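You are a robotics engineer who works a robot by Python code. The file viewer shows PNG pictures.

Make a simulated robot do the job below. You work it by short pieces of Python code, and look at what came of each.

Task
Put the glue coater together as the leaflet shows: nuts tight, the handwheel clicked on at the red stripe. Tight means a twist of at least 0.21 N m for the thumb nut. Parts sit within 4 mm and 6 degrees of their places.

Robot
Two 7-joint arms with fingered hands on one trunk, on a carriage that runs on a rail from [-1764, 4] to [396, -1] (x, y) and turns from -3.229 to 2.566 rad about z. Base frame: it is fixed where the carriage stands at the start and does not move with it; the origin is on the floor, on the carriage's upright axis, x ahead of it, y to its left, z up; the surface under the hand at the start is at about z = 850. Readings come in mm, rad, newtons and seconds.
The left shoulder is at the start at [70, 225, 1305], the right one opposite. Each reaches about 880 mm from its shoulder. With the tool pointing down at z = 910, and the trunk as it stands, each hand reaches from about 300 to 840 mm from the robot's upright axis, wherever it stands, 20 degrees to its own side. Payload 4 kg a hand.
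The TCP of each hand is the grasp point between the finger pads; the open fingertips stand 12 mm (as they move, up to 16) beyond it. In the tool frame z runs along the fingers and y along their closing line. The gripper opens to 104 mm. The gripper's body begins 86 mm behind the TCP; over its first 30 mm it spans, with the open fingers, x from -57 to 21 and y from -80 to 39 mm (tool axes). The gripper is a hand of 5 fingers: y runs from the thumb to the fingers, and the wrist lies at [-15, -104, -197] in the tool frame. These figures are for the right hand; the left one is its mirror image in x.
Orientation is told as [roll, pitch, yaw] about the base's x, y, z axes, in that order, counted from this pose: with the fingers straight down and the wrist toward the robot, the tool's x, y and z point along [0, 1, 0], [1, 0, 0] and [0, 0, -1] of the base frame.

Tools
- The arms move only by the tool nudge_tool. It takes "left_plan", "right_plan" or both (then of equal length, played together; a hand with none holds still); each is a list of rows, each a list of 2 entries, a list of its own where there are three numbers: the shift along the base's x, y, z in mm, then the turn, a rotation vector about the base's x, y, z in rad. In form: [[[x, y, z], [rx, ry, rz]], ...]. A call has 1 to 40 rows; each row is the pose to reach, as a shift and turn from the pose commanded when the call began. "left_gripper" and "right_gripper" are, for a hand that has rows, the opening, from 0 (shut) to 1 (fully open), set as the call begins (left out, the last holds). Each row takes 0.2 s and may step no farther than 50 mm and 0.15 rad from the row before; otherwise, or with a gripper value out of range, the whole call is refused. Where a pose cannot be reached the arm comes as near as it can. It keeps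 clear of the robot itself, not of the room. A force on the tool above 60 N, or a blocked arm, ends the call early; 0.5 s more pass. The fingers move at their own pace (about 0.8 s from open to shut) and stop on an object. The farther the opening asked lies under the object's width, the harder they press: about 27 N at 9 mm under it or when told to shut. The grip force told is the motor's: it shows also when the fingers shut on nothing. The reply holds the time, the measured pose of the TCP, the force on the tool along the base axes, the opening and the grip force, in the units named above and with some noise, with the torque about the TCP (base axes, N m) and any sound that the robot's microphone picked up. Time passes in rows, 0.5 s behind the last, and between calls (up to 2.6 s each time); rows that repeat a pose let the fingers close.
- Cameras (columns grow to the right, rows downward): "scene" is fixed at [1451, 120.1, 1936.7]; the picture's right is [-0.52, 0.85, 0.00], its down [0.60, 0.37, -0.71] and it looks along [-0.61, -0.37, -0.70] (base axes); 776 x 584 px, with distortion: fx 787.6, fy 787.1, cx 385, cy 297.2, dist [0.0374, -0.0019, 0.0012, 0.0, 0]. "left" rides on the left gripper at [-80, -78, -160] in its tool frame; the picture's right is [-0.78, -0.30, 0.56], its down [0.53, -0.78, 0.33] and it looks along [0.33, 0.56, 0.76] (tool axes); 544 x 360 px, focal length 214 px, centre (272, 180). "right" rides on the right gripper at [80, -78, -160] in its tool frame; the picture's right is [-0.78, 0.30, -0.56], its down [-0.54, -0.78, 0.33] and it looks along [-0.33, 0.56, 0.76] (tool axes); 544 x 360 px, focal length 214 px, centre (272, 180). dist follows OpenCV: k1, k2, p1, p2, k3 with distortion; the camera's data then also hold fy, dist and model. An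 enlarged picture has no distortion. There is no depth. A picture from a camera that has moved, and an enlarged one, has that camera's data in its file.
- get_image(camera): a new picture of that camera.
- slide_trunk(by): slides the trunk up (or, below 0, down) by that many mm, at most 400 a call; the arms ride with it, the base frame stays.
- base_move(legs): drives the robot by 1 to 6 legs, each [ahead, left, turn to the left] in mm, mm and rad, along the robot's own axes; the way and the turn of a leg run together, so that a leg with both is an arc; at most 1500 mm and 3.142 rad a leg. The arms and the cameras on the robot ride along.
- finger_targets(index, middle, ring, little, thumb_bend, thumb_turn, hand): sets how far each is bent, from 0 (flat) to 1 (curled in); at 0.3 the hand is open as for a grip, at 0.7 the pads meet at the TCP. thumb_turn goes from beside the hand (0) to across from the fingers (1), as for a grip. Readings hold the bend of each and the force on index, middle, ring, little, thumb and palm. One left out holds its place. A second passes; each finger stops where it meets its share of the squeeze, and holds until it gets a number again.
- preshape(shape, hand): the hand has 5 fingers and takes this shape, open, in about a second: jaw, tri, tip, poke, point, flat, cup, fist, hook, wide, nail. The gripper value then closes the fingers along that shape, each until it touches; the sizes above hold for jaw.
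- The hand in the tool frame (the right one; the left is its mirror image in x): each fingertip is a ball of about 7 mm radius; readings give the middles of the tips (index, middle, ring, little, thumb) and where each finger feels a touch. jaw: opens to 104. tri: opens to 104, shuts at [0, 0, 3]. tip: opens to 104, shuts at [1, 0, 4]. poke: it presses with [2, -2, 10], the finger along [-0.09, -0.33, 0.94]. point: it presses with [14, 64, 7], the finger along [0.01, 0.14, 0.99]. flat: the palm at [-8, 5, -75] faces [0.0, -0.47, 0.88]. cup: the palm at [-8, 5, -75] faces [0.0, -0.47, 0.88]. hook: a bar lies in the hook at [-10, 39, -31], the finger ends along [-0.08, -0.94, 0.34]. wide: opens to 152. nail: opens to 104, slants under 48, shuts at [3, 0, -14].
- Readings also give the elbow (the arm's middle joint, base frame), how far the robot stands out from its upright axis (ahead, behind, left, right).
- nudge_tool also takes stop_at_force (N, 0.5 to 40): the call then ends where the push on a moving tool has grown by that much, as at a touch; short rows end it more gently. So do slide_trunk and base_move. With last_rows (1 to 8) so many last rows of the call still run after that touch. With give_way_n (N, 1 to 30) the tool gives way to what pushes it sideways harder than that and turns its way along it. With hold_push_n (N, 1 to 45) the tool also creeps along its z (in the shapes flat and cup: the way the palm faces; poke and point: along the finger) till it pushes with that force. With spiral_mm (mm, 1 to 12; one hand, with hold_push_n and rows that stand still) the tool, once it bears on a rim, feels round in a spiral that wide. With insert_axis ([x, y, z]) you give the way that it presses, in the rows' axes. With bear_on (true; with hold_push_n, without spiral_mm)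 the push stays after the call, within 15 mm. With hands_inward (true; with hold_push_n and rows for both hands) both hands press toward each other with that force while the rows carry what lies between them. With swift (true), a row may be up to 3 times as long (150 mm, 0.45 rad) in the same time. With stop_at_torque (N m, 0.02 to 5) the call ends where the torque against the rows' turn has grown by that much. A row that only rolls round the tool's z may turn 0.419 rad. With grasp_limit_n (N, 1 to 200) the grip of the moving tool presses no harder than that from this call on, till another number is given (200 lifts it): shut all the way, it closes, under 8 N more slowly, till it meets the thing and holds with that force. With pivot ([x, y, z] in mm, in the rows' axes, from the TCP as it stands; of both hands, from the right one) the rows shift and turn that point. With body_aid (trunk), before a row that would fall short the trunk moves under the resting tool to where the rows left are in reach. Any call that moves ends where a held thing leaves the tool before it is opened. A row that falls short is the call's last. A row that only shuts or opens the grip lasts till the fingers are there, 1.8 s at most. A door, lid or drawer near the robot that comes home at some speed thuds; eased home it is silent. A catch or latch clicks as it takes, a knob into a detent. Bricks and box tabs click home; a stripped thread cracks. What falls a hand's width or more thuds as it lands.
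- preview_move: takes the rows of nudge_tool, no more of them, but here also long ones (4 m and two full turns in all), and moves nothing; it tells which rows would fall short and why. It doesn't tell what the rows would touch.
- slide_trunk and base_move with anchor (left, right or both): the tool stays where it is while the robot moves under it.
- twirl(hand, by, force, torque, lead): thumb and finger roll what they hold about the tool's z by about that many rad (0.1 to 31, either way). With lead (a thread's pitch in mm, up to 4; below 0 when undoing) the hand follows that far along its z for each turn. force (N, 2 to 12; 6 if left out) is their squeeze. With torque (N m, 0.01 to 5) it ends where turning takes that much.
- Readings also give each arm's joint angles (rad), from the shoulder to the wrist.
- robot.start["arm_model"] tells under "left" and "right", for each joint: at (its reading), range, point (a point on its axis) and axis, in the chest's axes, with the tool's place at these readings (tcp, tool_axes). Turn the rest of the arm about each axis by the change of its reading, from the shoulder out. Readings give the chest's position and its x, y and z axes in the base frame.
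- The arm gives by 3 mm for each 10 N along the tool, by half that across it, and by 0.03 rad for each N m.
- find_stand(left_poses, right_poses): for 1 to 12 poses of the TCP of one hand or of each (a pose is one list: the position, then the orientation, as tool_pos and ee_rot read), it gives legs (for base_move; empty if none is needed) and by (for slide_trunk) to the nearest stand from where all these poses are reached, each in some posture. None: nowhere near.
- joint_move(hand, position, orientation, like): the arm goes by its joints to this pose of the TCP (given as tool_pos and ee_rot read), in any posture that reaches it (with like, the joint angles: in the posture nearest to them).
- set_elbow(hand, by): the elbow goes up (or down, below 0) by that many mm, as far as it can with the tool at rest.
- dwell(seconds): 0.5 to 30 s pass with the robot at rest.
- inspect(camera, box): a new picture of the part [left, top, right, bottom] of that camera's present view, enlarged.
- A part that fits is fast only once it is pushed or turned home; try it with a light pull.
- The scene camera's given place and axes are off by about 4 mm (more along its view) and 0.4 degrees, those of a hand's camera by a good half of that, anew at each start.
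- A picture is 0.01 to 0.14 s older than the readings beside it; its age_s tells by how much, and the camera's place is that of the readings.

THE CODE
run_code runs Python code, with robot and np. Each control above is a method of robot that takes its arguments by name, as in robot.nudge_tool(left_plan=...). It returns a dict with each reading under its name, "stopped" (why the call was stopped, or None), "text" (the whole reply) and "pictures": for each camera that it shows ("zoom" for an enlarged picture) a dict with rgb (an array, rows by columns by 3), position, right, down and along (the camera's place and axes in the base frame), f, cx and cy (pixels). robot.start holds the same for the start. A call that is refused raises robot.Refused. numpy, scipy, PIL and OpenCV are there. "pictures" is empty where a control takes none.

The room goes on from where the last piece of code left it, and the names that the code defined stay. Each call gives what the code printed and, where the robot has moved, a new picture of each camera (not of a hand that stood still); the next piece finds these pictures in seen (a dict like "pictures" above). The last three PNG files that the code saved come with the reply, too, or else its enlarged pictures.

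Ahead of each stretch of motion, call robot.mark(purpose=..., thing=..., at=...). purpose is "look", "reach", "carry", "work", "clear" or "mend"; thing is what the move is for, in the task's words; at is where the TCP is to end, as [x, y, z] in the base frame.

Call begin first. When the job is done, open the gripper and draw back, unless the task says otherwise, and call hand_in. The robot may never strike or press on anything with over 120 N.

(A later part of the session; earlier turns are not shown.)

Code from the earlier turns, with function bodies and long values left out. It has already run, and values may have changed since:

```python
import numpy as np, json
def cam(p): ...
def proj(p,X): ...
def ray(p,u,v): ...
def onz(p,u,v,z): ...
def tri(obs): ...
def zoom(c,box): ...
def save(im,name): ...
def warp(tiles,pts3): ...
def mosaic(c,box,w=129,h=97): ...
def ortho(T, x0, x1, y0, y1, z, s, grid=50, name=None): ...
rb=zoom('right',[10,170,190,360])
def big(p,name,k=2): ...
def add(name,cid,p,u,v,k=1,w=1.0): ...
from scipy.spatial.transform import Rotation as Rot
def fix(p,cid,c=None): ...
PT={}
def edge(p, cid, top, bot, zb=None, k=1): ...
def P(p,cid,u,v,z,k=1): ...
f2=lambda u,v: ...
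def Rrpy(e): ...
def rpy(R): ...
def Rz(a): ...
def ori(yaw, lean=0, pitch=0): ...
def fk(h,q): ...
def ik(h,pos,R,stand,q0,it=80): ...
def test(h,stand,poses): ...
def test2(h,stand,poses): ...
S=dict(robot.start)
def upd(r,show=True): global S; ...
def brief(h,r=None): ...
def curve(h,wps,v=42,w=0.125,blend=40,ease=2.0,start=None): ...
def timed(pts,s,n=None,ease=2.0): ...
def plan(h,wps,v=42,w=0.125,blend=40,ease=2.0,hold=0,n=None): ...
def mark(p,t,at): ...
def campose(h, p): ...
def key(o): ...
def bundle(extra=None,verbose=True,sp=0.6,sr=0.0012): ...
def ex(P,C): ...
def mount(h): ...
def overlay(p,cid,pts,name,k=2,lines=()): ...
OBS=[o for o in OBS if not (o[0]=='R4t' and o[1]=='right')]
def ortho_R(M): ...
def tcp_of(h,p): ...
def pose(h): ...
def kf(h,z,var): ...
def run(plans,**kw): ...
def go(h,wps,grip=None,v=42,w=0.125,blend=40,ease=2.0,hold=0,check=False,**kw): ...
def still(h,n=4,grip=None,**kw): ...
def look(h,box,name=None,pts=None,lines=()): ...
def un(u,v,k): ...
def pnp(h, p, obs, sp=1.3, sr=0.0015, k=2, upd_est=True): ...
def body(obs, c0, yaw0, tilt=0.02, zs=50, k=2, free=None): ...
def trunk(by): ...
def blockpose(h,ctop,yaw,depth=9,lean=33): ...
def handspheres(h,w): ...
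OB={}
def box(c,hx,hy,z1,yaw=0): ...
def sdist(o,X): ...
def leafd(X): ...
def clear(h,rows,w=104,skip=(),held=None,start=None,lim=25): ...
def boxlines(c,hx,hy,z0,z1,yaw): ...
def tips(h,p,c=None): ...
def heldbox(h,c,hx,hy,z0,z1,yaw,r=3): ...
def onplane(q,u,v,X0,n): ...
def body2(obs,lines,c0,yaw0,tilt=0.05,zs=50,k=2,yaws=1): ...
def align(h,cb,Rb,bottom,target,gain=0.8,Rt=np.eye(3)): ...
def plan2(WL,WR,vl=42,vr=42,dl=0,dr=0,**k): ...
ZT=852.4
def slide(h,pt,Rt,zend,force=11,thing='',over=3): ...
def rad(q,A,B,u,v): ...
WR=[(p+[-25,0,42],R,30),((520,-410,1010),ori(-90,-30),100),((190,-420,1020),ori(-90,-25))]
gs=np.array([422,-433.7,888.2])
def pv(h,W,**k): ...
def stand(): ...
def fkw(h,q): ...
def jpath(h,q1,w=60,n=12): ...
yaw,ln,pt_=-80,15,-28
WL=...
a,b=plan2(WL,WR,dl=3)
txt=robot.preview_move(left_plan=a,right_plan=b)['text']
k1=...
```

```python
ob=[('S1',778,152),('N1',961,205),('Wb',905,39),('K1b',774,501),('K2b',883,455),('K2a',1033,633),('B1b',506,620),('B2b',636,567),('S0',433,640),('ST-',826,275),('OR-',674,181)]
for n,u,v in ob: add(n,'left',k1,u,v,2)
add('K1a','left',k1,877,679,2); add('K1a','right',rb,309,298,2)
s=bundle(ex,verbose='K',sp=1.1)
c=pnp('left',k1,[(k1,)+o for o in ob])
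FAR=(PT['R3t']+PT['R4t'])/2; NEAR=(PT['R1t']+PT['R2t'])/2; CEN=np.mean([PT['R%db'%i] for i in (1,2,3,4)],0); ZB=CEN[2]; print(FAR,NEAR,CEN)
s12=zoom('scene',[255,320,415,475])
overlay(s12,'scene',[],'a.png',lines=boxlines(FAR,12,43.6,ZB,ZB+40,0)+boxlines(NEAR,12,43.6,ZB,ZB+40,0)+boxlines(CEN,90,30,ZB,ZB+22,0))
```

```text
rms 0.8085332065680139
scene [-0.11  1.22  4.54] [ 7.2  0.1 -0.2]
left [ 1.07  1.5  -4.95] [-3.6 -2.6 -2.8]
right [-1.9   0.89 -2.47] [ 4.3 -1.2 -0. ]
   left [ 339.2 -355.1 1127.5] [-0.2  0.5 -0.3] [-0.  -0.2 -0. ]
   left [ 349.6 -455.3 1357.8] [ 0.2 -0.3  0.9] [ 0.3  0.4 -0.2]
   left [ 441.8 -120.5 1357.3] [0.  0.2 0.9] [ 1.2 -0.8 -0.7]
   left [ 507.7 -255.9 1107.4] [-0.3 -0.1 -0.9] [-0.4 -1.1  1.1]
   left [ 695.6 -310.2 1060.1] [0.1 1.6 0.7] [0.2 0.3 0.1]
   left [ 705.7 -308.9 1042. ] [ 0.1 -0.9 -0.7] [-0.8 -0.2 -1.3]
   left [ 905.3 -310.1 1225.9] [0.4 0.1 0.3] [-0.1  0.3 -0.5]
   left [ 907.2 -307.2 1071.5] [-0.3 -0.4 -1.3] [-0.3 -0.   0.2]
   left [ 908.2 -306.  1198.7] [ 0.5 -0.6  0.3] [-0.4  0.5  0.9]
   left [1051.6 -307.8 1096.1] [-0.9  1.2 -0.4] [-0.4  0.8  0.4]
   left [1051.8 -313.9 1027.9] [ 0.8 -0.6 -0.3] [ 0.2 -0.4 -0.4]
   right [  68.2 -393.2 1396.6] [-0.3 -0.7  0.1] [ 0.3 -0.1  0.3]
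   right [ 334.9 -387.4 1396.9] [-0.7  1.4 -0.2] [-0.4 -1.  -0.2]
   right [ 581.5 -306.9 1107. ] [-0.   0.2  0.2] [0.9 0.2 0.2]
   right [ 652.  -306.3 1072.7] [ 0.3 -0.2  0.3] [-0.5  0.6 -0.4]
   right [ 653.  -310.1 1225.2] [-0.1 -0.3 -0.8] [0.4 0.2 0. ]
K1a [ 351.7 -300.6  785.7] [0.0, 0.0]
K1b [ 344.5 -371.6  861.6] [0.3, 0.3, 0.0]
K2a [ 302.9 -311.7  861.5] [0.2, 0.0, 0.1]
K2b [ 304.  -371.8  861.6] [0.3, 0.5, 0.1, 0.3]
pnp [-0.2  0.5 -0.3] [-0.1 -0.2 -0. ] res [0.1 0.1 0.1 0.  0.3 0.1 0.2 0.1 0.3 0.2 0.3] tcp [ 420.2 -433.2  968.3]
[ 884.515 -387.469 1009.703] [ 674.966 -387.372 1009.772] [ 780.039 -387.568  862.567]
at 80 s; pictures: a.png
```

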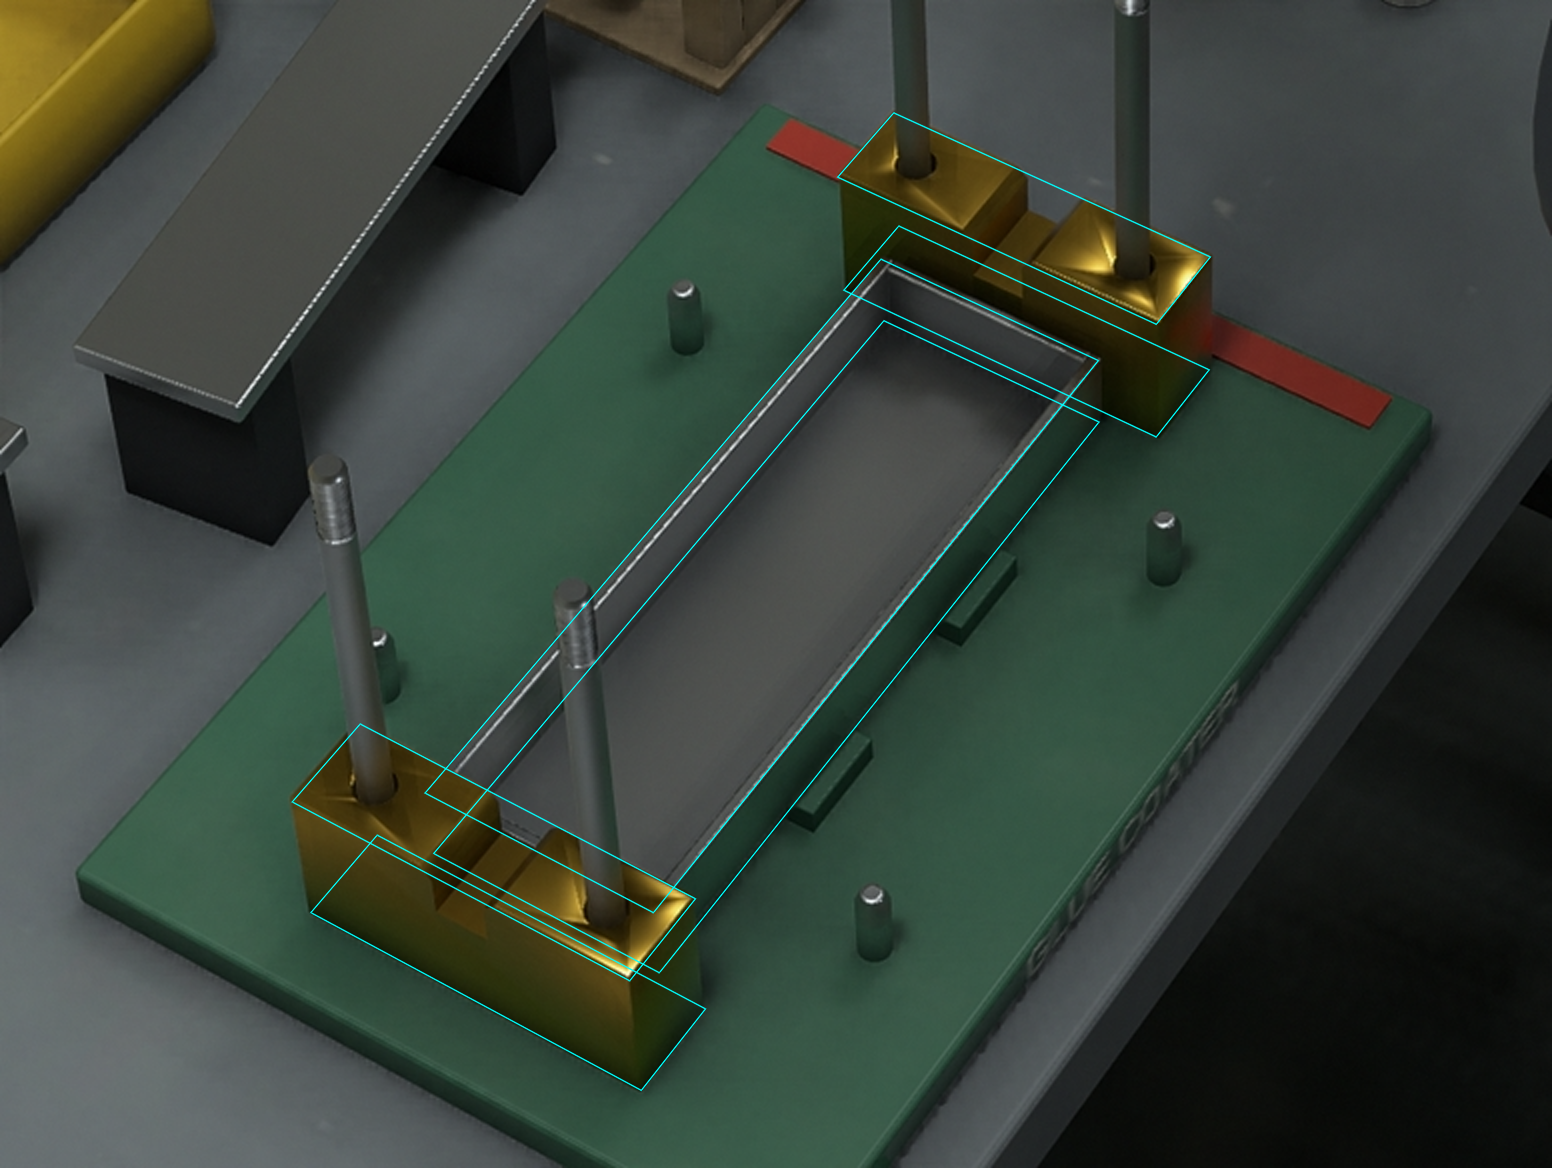

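```python
OBS=[o for o in OBS if o[0]!='K1a']; PT['K1a']=P(k1,'left',877,679,861.6,2); print(PT['K1a'],onz(fix(k1,'left',c),*un(877,679,2),861.6))
PT['K1a']=onz(fix(k1,'left',c),*un(877,679,2),861.6)
gs=np.array([422,(PT['ST+'][1]+PT['ST-'][1])/2+0.3,888.0])
mark('reach','steel roller',gs)
r=go('left',[(gs+[0,0,35],ori(-90),15),(gs,ori(-90))],v=16)
r=still('left',2,grip=0.0,grasp_limit_n=27)
print(S['left_fingertips'])
k2=look('left',[160,60,480,340],'a.png',[PT[n] for n in PT])
```

```text
[ 348.282 -312.047  861.6  ] [ 348.61  -311.579  861.6  ]
t=82.4 left pos [ 424.8 -431.4  889.5] rpy° [ -0.3  -0.6 -89.9] F [0.5, 4.0, 4.1] T [-0.21, -0.06, 0.13] w 57.8 grip 0.1 ff [0.1, 6.8, 0.1, 0.0, 0.1, 0.0] stopped: None
   >> ["left joints allow a turn about the tool's z of: [4.014, -0.873]"]
   est [ 423.2 -432.6  888.6]
t=84.2 left pos [ 423.8 -432.7  889. ] rpy° [ -0.3  -0.4 -90.1] F [-0.9, 1.4, 1.8] T [-0.08, -0.01, -0.08] w 40.4 grip 26.5 ff [12.1, 15.2, 0.0, 0.1, 25.1, 0.1] stopped: None
   >> ["left joints allow a turn about the tool's z of: [4.014, -0.873]"]
   est [ 423.2 -432.6  888.6]
[[-8.4, 29.2, 3.4], [9.1, 29.8, 2.8], [25.0, -7.1, -62.6], [35.6, -7.2, -67.3], [0.1, -26.4, 2.8]]
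at 84 s; pictures: scene, left, a.png
```

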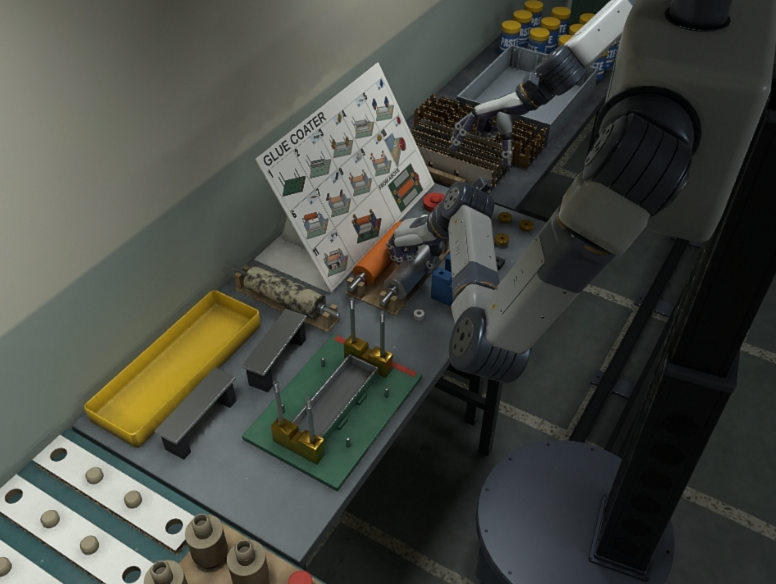

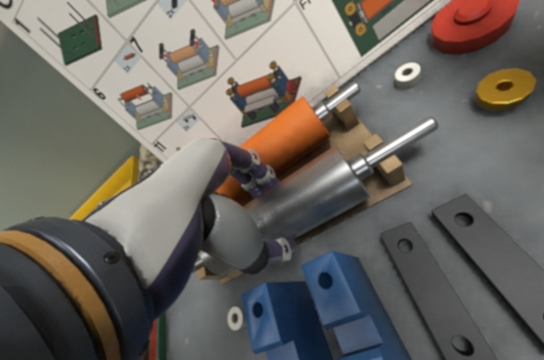

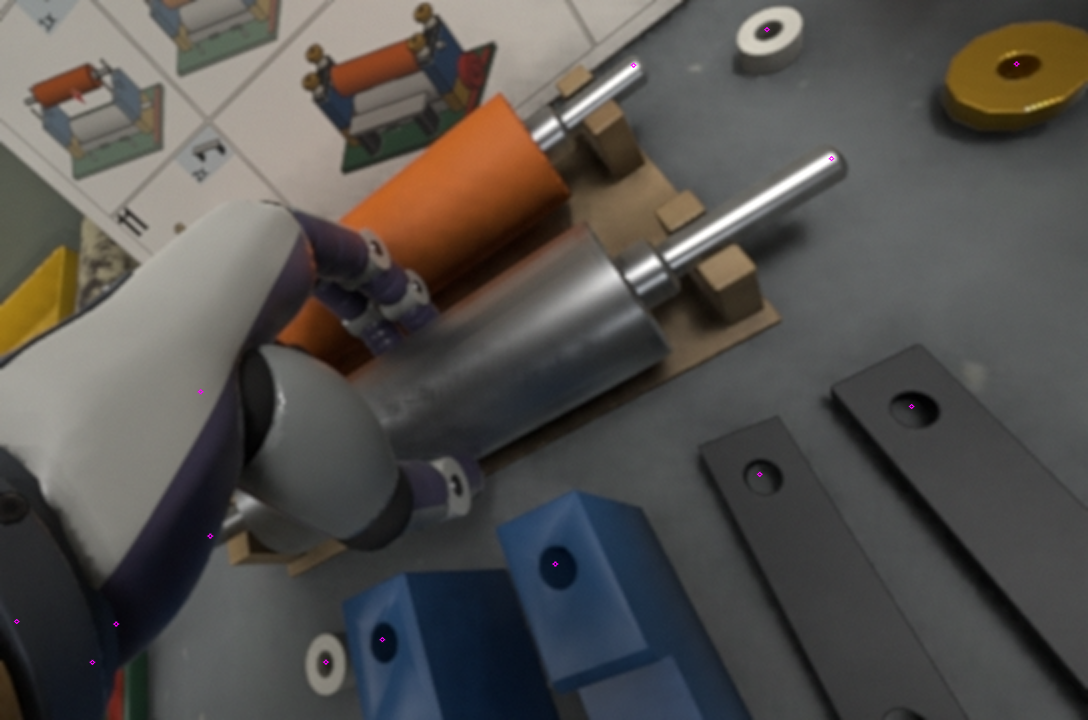

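```python
def heldcyl(h,A,B,r):
    p,R=pose(h); A=np.array(A,float); B=np.array(B,float); n=max(2,int(np.linalg.norm(B-A)/6))
    return np.array([np.r_[R.T@(X-p),r] for X in np.linspace(A,B,n)])
cS=np.array([425.4,-433.6,884.7])
held=np.vstack([heldcyl('left',cS-[80,0,0],cS+[80,0,0],25)[3:-3],heldcyl('left',PT['ST-'],PT['ST+'],6)])
del OB['steel']
p,R=pose('left'); off=cS-p+[0,-0.4,0]
hov=np.r_[(FAR[:2]+NEAR[:2])/2-off[:2],925]; print(hov)
W=[(p+[0,0,170],ori(-90),60),(np.r_[hov[:2],1062],ori(-90),22),(hov,ori(-90))]
rows=plan('left',W,v=34); clear('left',rows,48,held=held,skip=('table',)); txt=robot.preview_move(left_plan=rows)['text']; print(len(rows),txt)
```

```text
[ 777.495 -386.002  925.   ]
clearance {'R1': (19.6, 'row21.0', 'held'), 'R2': (20.5, 'row21.0', 'held'), 'R3': (19.3, 'row17.4', 'held'), 'R4': (20.6, 'row17.4', 'held'), 'tray': (9.8, 'row21.0', 'held'), 'B1': (9.1, 'row0.0', (0, -36, -22)), 'B2': (13.4, 'row0.0', (0, -36, -22)), 'orange': (3.1, 'row0.0', (10, 36, -22)), 'cradle+': (-13.4, 'row0.0', 'held'), 'cradle-': (-13.3, 'row0.0', 'held'), 'Gfar': (11.2, 'row21.0', 'held'), 'Gnear': (11.6, 'row21.0', 'held')}
21 every row is in reach
left fingertips at the last pose, as now bent (base frame): [[770.0, -417.0, 920.0], [787.0, -417.0, 921.0], [803.0, -380.0, 986.0], [814.0, -379.0, 992.0], [778.0, -360.0, 922.0]]
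at 84 s; pictures: scene
```

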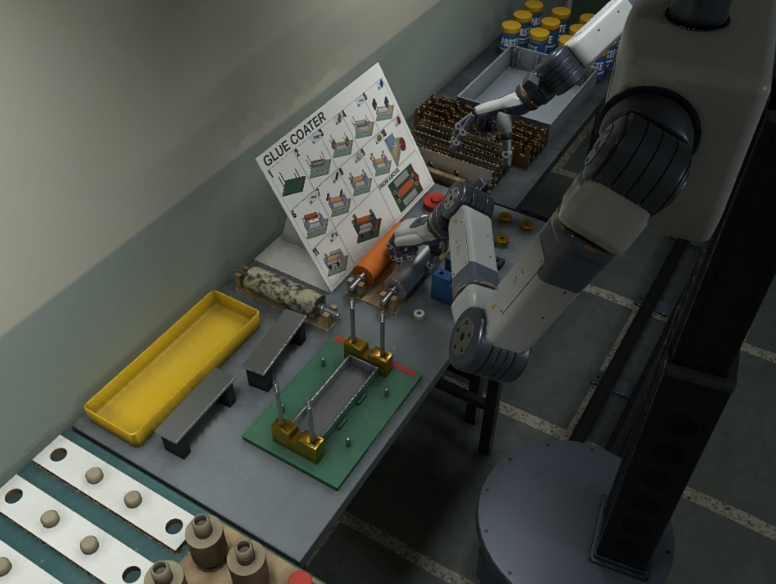

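```python
mark('carry','steel roller',hov)
r=go('left',[(p+[0,0,30],ori(-90))],v=8)
print(S['left_fingertips'])
k3=look('left',[160,60,480,340],'a.png',[PT[n] for n in PT])
```

```text
t=85.9 left pos [ 422.4 -433.7  918.6] rpy° [ -0.2   0.1 -90.1] F [-0.4, 0.7, -7.9] T [-0.01, 0.0, 0.01] w 40.1 grip 27.1 ff [12.6, 12.3, 0.0, 0.0, 24.7, 0.0] stopped: None
   >> ["left joints allow a turn about the tool's z of: [4.014, -0.873]"]
   est [ 422.9 -433.   918.6]
[[-8.4, 29.2, 3.4], [10.1, 29.5, 2.9], [24.6, -4.9, -65.5], [37.6, -5.6, -70.1], [-0.2, -27.5, 3.8]]
at 86 s; pictures: scene, left, a.png
```

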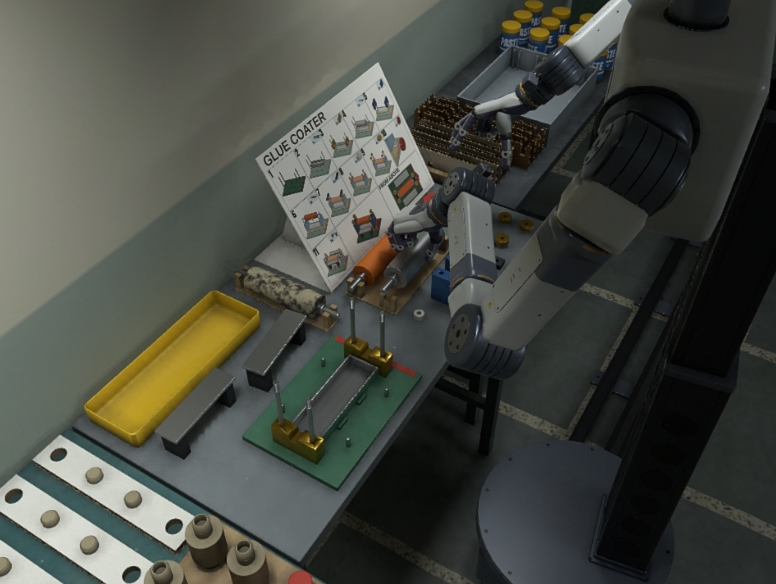

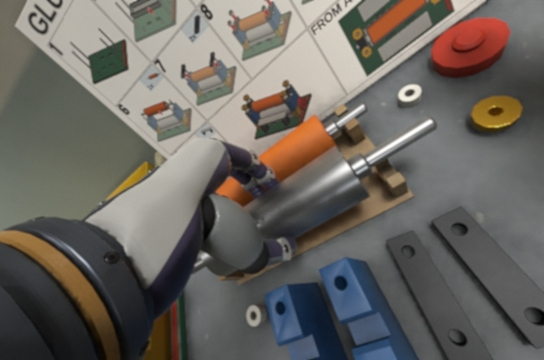

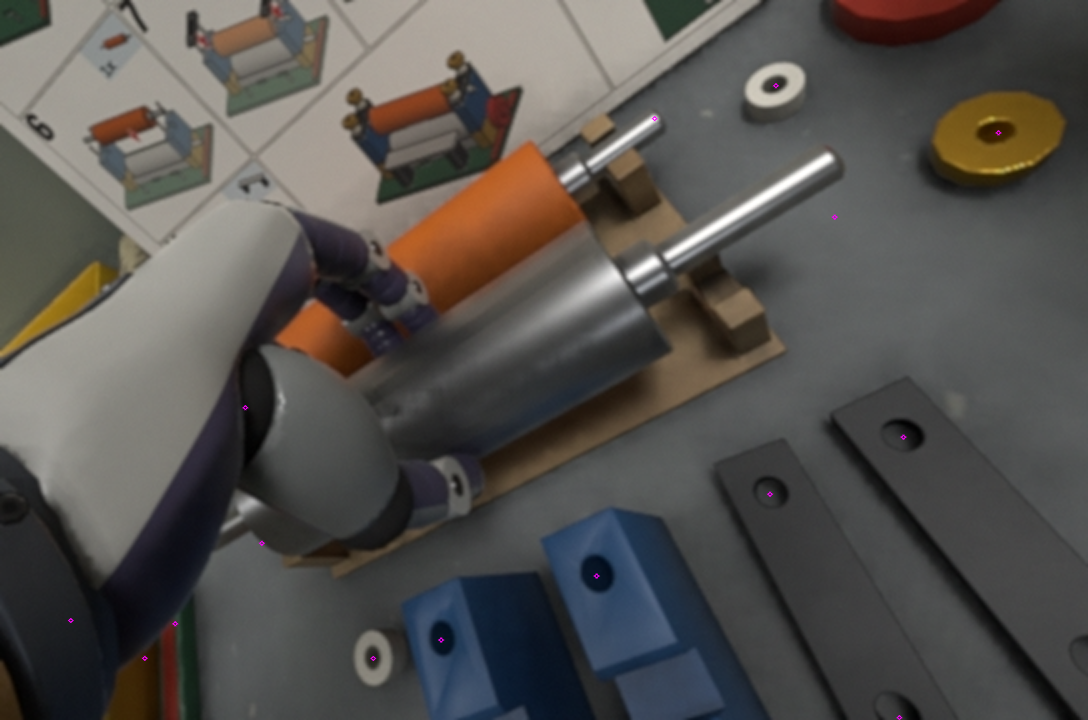

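```python
p,R=pose('left')
W=[(p+[0,0,140],ori(-90),60),(np.r_[hov[:2],1062],ori(-90),22),(hov,ori(-90))]
rows=plan('left',W,v=34); txt=robot.preview_move(left_plan=rows)['text']; print(len(rows),txt[:200])
if 'every row' in txt:
    r=run({'left':(rows,None)}); print(S['left_joint angles'],S['left_elbow'])
    k4=look('left',[160,60,480,340],'a.png',[PT[n] for n in PT])
    s13=zoom('scene',[255,320,415,475]); big(s13,'b.png')
```

```text
20 every row is in reach
left fingertips at the last pose, as now bent (base frame): [[770.0, -417.0, 920.0], [788.0, -416.0, 921.0], [803.0, -382.0, 990.0], [815.0, -381.0, 995.0], [778.0, -359.0, 922.0
t=91.0 left pos [ 778.2 -385.1  925.9] rpy° [  0.3   0.3 -90. ] F [0.6, 0.1, -7.5] T [0.0, 0.0, 0.03] w 39.6 grip 26.9 ff [12.0, 13.1, 0.0, 0.1, 25.1, 0.0] stopped: None
   >> ["left joints allow a turn about the tool's z of: [3.665, -2.269]"]
   est [ 777.9 -385.5  925.5]
[-0.007, 1.056, -0.548, 1.974, 0.466, -0.794, 0.668] [919.3, -1.4, 1208.3]
at 91 s; pictures: scene, left, a.png, b.png
```

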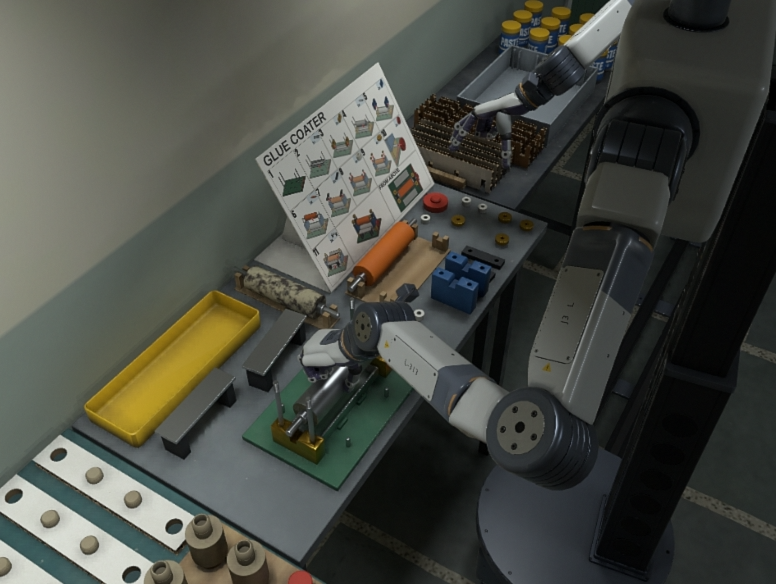

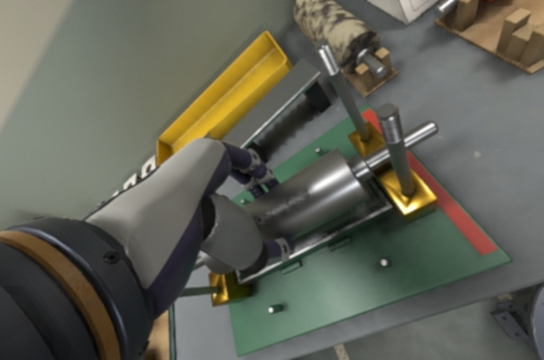

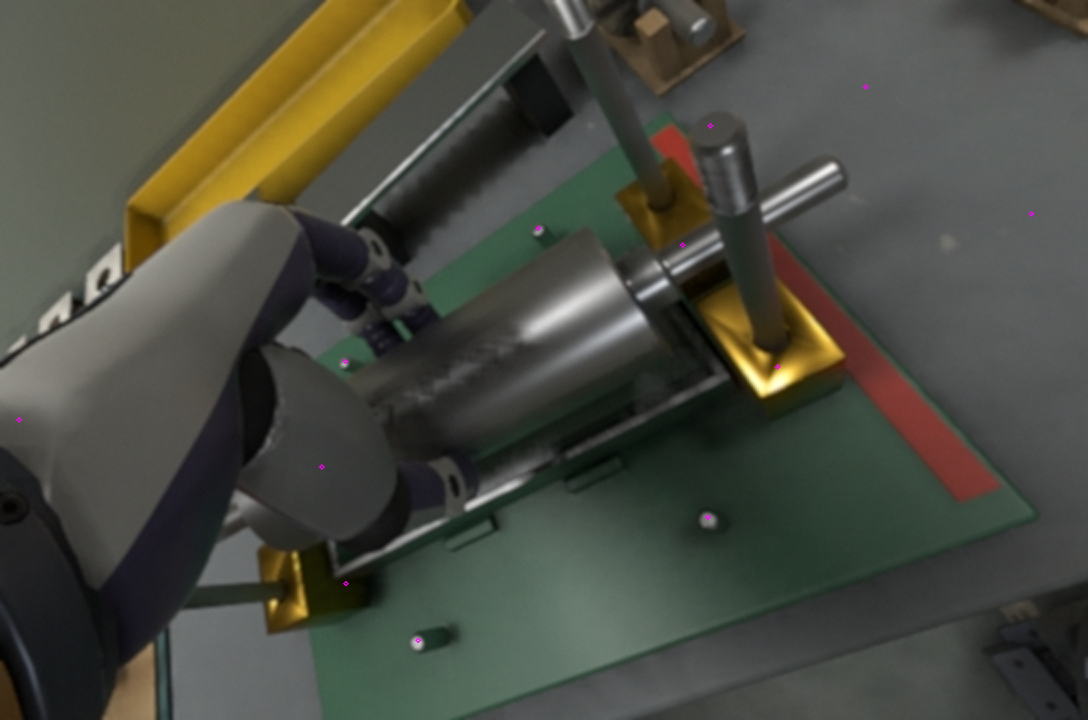

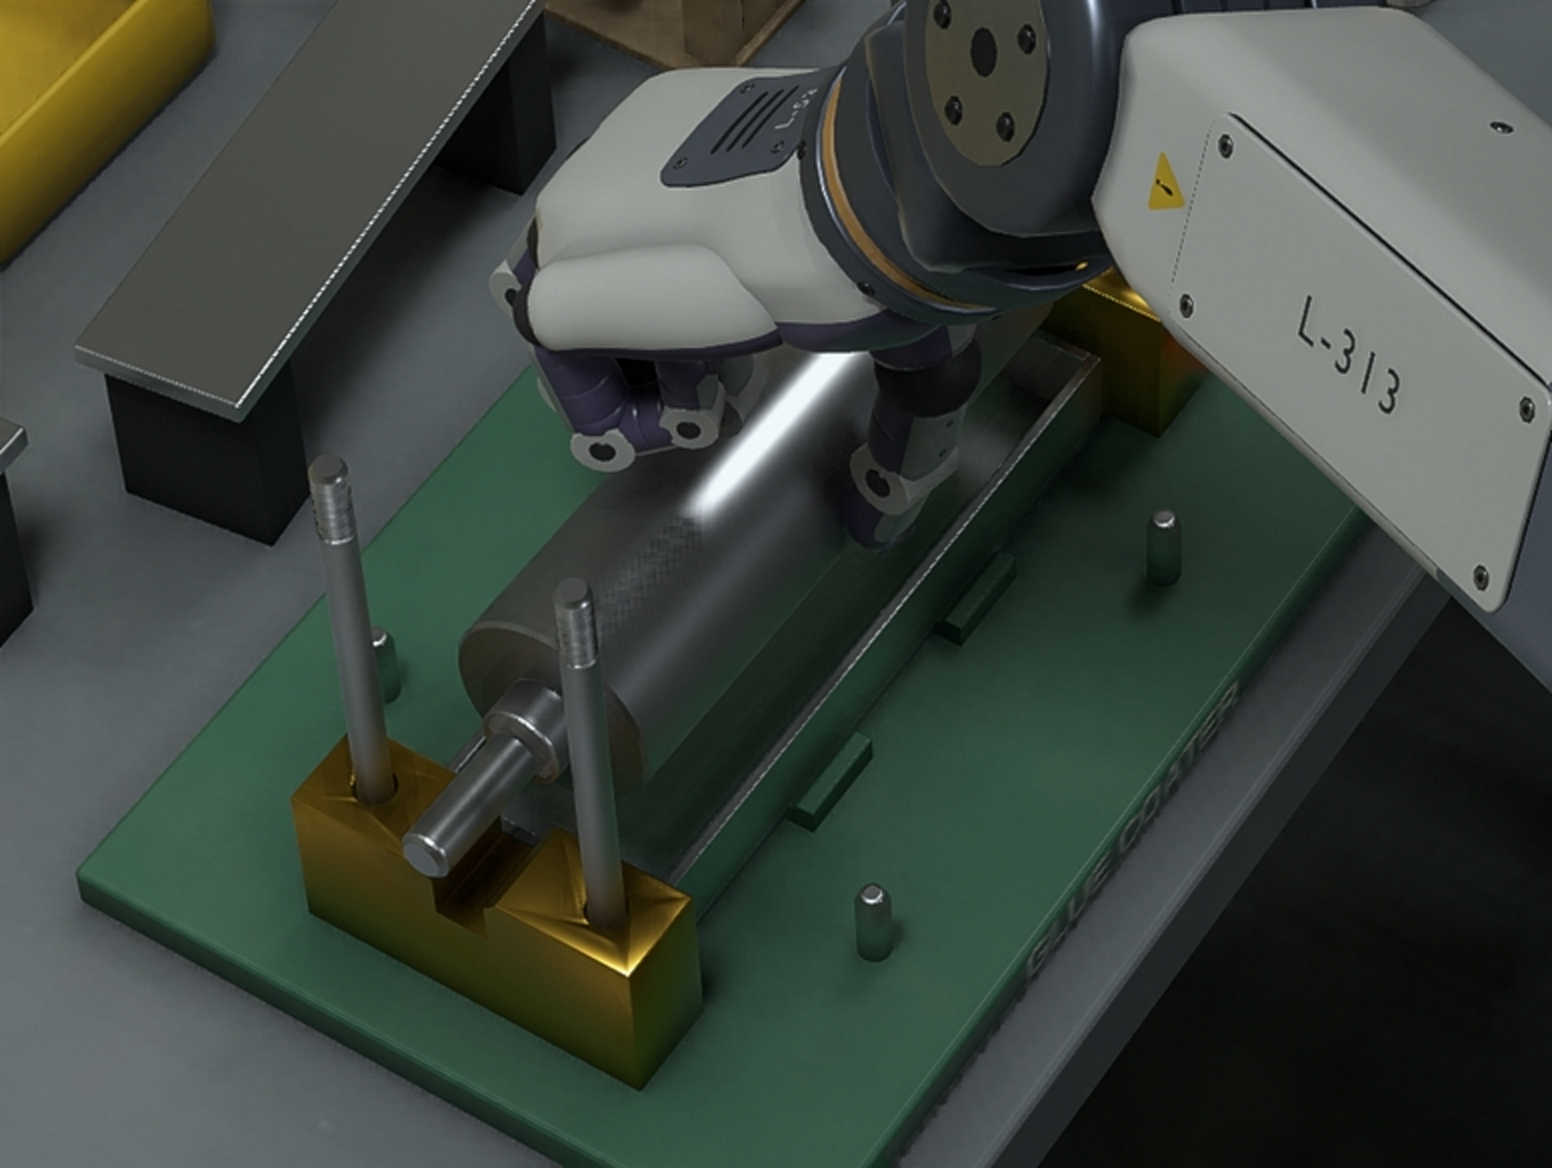

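```python
ob=[('D1t',708,520),('D2t',538,231),('D3t',418,642),('D4t',344,363),('R1t',715,131)]
for n,u,v in ob: add(n,'left',k4,u,v,2)
c=pnp('left',k4,[(k4,)+o for o in ob]); q=fix(k4,'left',c); qs=fix(s13,'scene')
A_,B_=(-143.3,0,0),(123.6,0,0)
cb,Rb=body2([(qs,B_,424,858),(q,A_,835,172)],[(q,A_,B_,672,267),(q,A_,B_,232,523),(qs,A_,B_,505,762)],[780,-387,921],0,tilt=0.05,zs=3)
print('at the blocks',cb+Rb@[-104.8,0,0],cb+Rb@[104.8,0,0])
```

```text
pnp [-0.4 -0.9  0.2] [ 0.3  1.4 -0.4] res [0.  0.5 0.3 0.4 0.4] tcp [ 777.5 -386.2  925.8]
body [ 783.3 -383.8  926.7] tilt° [-0.   -0.18] yaw° -1.09 sd [1.2 1.3 2.8] [2.9 0.3 0.1] res [ 0.  -0.   0.   0.1 -0.1 -0.7  0.7 -0.  -0.   0.4]
at the blocks [ 678.524 -381.792  926.321] [ 888.085 -385.783  926.984]
at 91 s; pictures: none, as the robot has not moved
```

```python
cb,Rb=body2([(qs,B_,424,858),(q,A_,835,172)],[(q,A_,B_,672,267),(q,A_,B_,232,523),(qs,A_,B_,505,762)],[780,-387,921.7],0,tilt=0.05,zs=0.4)
print('at the blocks',cb+Rb@[-104.8,0,0],cb+Rb@[104.8,0,0])
# the same fit on the picture taken in the cradle, as a check of bias
c2=pnp('left',k2,[(k2,)+o for o in [('S1',769,30),('N1',1018,66),('K1b',763,477),('K2b',915,409),('B1b',384,642),('B2b',558,568),('S0',325,664)]],upd_est=False); q2=fix(k2,'left',c2)
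body2([(q2,A_,834,163)],[(q2,A_,B_,674,260),(q2,A_,B_,232,523)],[425,-433,884.7],0,tilt=0.002,zs=0.1)
k5=zoom('left',[340,100,460,180]); big(k5,'a.png')
```

```text
body [ 781.3 -386.1  921.8] tilt° [-0.01 -0.66] yaw° -0.87 sd [0.2 0.2 0.4] [2.9 0.1 0.1] res [ 0.  -0.   0.   0.1 -0.1 -0.8  0.8 -0.  -0.   0.1]
at the blocks [ 676.485 -384.509  920.609] [ 886.046 -387.707  923.03 ]
pnp [-0.6 -0.5  0.5] [ 0.4  0.7 -0.6] res [0.2 0.5 0.3 0.1 0.2 0.2 0.4] tcp [ 423.4 -432.8  888.8]
body [ 425.9 -433.5  884.7] tilt° [0. 0.] yaw° -0.38 sd [0.2 0.1 0.1] [0.1 0.1 0.1] res [ 0.1  0.2 -0.2  0.   0.   0.   0. ]
at 91 s; pictures: a.png
```

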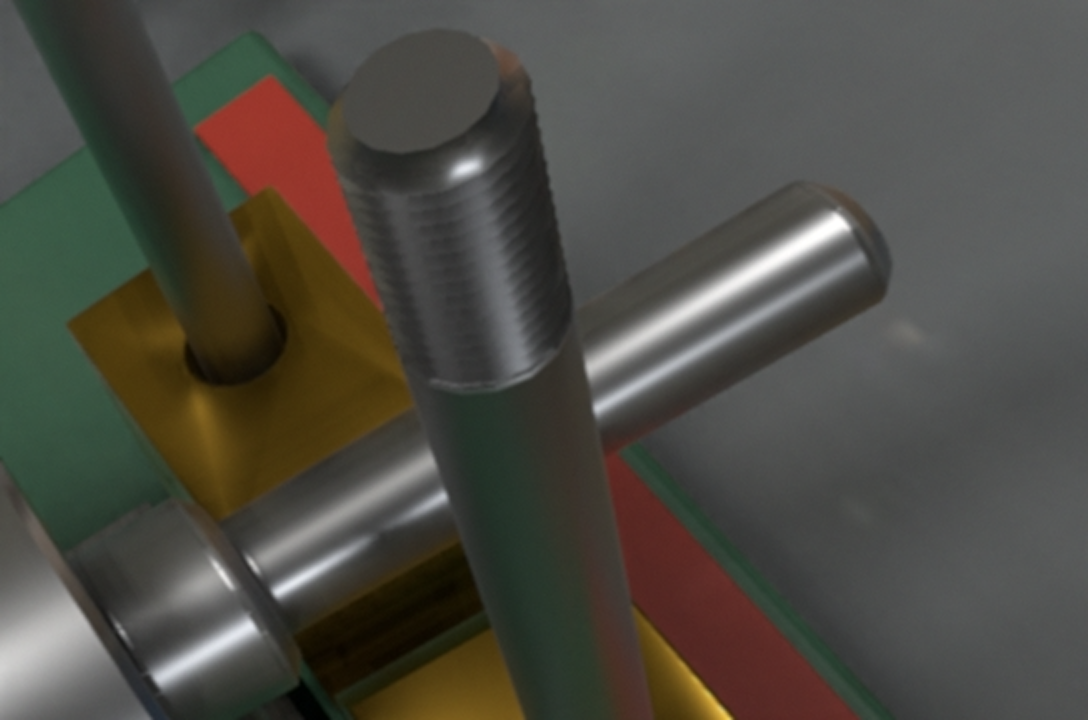

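```python
p,R=pose('left'); Rt=Rot.from_rotvec([0,np.radians(0.5),np.radians(0.7)]).as_matrix()@R
pt=p+[-1.2,-1.3,-7]
r=slide('left',pt,Rt,p[2]-26.2,force=9,thing='steel roller',over=3)
k6=look('left',[160,60,480,340],'a.png',[PT[n] for n in PT])
s14=zoom('scene',[255,320,415,475]); big(s14,'b.png')
```

```text
t=93.4 left pos [ 776.2 -387.2  901.7] rpy° [ -0.1   0.2 -89. ] F [0.4, 0.8, -5.0] T [0.0, 0.0, -0.09] w 39.6 grip 26.7 ff [12.3, 13.2, 0.1, 0.0, 26.1, 0.0] stopped: stopped in row 7 (left hand): the force on the tool changed by as much as was asked; the commanded pose now lies on the row's line, as far along as the tool got
   >> ["left joints allow a turn about the tool's z of: [3.665, -2.269]", "stopped in row 7 (left hand): the force on the tool changed by as much as was asked; the commanded pose now lies on the row's line, as far along as the tool got"]
   est [ 776.2 -387.2  901.7]
at 93 s; pictures: scene, left, a.png, b.png
```

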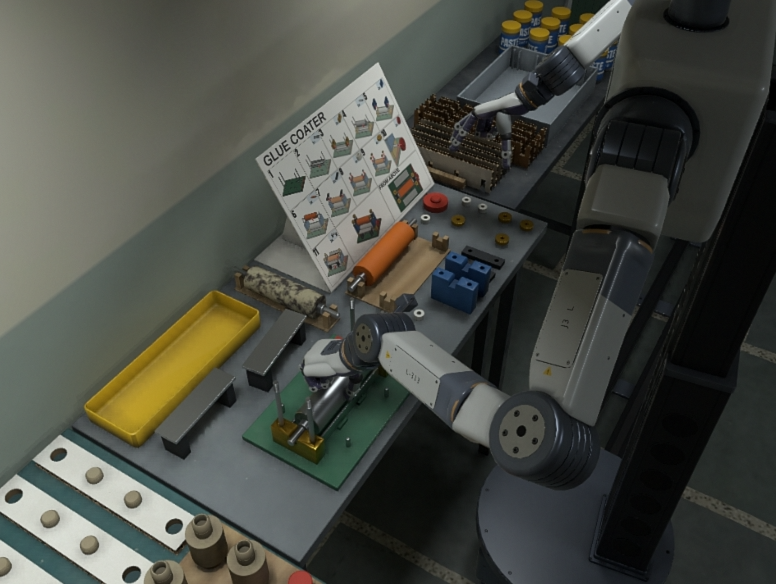

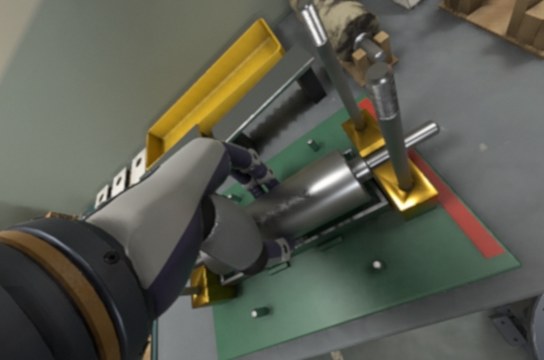

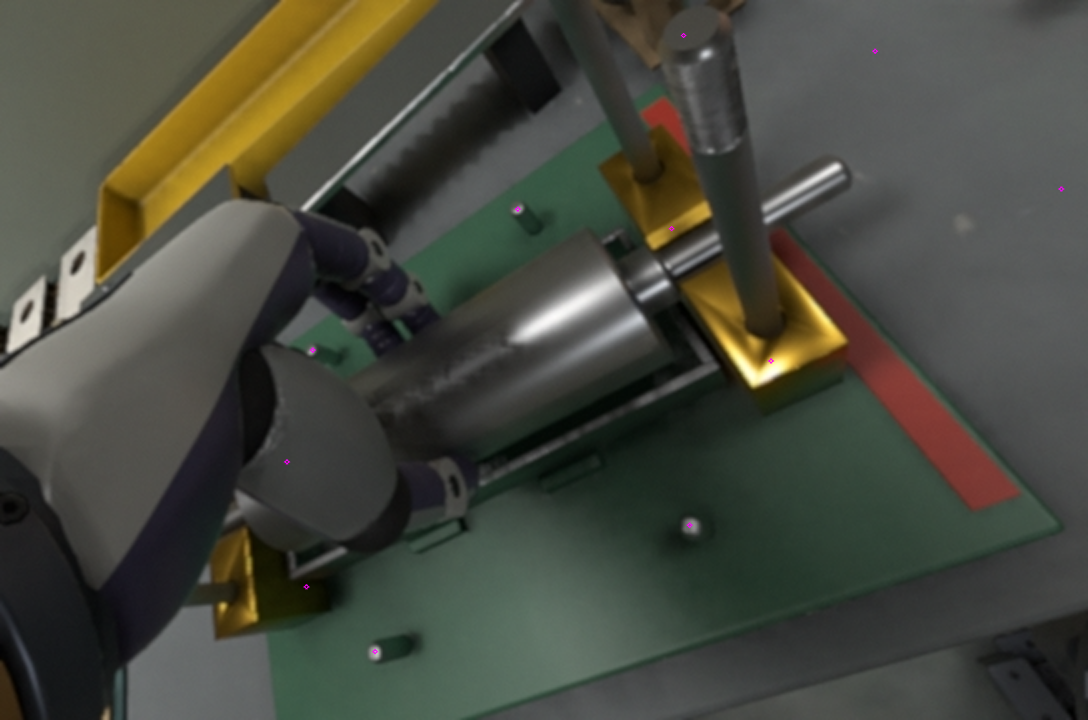

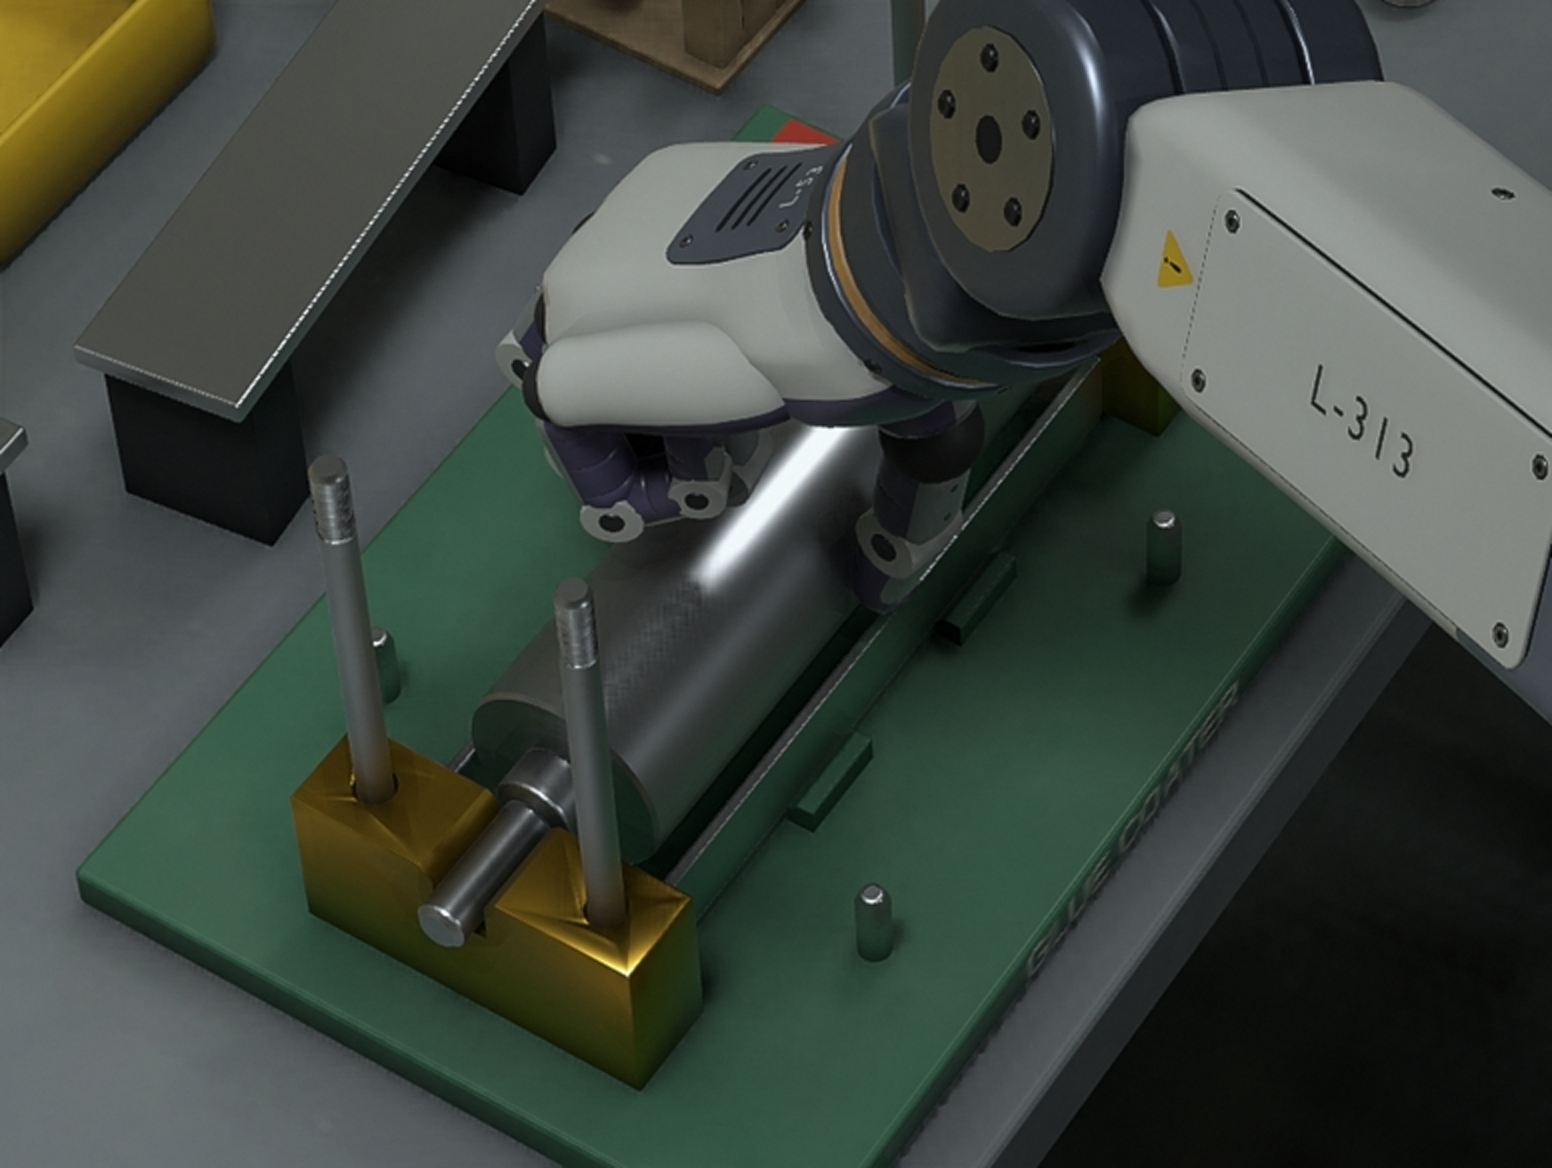

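```python
mark('clear','steel roller',[776,-387,904])
r=run({'left':([[[0,0,0.5],[0,0,0]],[[0,0,1.5],[0,0,0]],[[0,0,3],[0,0,0]]],0.66)})
OB['steel']=box(CEN,80,25,921); OB['shaft']=box((770,-387.4),134,6,902)
cB1=(PT['B1a']+PT['B1b'])/2; yB1=np.degrees(np.arctan2(*(PT['B1b']-PT['B1a'])[1::-1])); print(cB1,yB1)
pB1,RB1=blockpose('left',cB1,yB1)
p,R=pose('left')
W=[(p+[0,10,120],ori(-90,3),60),((660,-330,1065),ori(-90,18),90),(pB1+[15,0,105],RB1,50),(pB1+[3,0,45],RB1)]
rows=plan('left',W); clear('left',rows,104); txt=robot.preview_move(left_plan=rows)['text']; print(len(rows),txt[:200])
```

```text
t=95.6 left pos [ 776.8 -388.6  903.9] rpy° [ -0.1   0.2 -89. ] F [-0.6, -0.5, -0.6] T [0.03, 0.0, 0.03] w 68.5 grip 0.0 ff [0.0, 0.1, 0.0, 0.1, 0.0, 0.0] stopped: None
   >> ["left joints allow a turn about the tool's z of: [3.665, -2.269]"]
   est [ 776.5 -387.9  904.3]
[ 446.908 -335.111  914.335] -90.0544313809729
clearance {'tray': (23.7, 'row0.0', (0, -59, 3)), 'B1': (21.9, 'row14.0', (10, 59, 4)), 'steel': (16.2, 'row0.0', (27, 15, -45))}
14 every row is in reach
left fingertips at the last pose, as now bent (base frame): [[443.0, -377.0, 951.0], [457.0, -377.0, 942.0], [503.0, -328.0, 982.0], [516.0, -327.0, 982.0], [451.0, -292.0, 948.0
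at 96 s; pictures: scene, left
```

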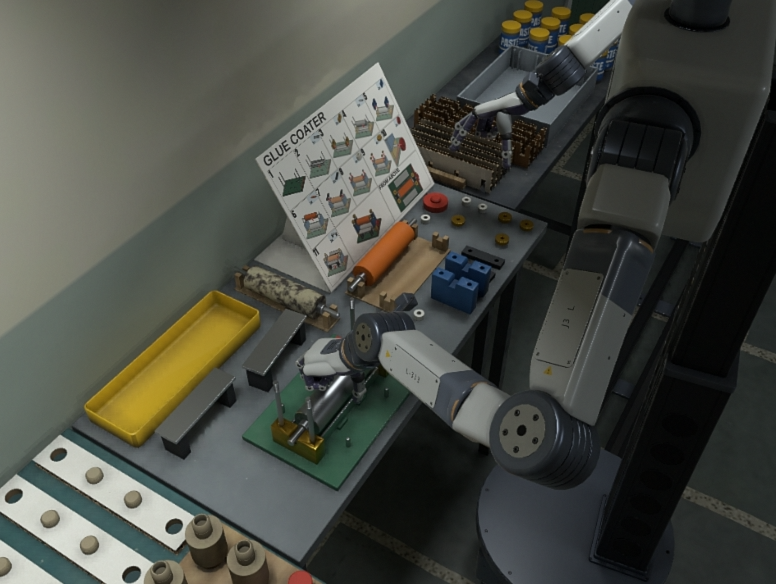

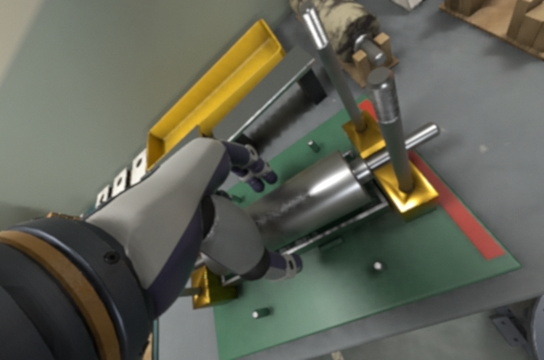

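```python
W=[(p+[0,10,120],ori(-90,3),60),((660,-330,1065),ori(-90,18),90),(pB1+[8,0,100],RB1,60),(pB1,RB1)]
rows=plan('left',W,ease=3); clear('left',rows,104,skip=('B1',)); txt=robot.preview_move(left_plan=rows)['text']; print(len(rows),txt[:100])
if 'every row' in txt:
    mark('reach','blue block',pB1)
    r=run({'left':(rows,1.0)})
    m1=look('left',[180,100,440,330],'a.png',[PT[n] for n in PT],boxlines(cB1,12,43.6,ZT,cB1[2],0))
    s15=zoom('scene',[255,320,415,475]); big(s15,'b.png')
```

```text
clearance {'tray': (23.7, 'row0.0', (0, -59, 3)), 'steel': (16.2, 'row0.0', (27, 15, -45))}
16 every row is in reach
left fingertips at the last pose, as now bent (base frame): [[440.0, -377.0, 9
t=99.4 left pos [ 448.2 -336.2  904.7] rpy° [-32.9   0.2 -90.4] F [-0.3, 0.0, 0.9] T [0.01, 0.0, 0.01] w 98.7 grip 0.2 ff [0.0, 0.1, 0.1, 0.0, 0.0, 0.0] stopped: None
   >> ["left joints allow a turn about the tool's z of: [5.585, -1.222]"]
   est [ 448.5 -335.8  905. ]
at 99 s; pictures: scene, left, a.png, b.png
```

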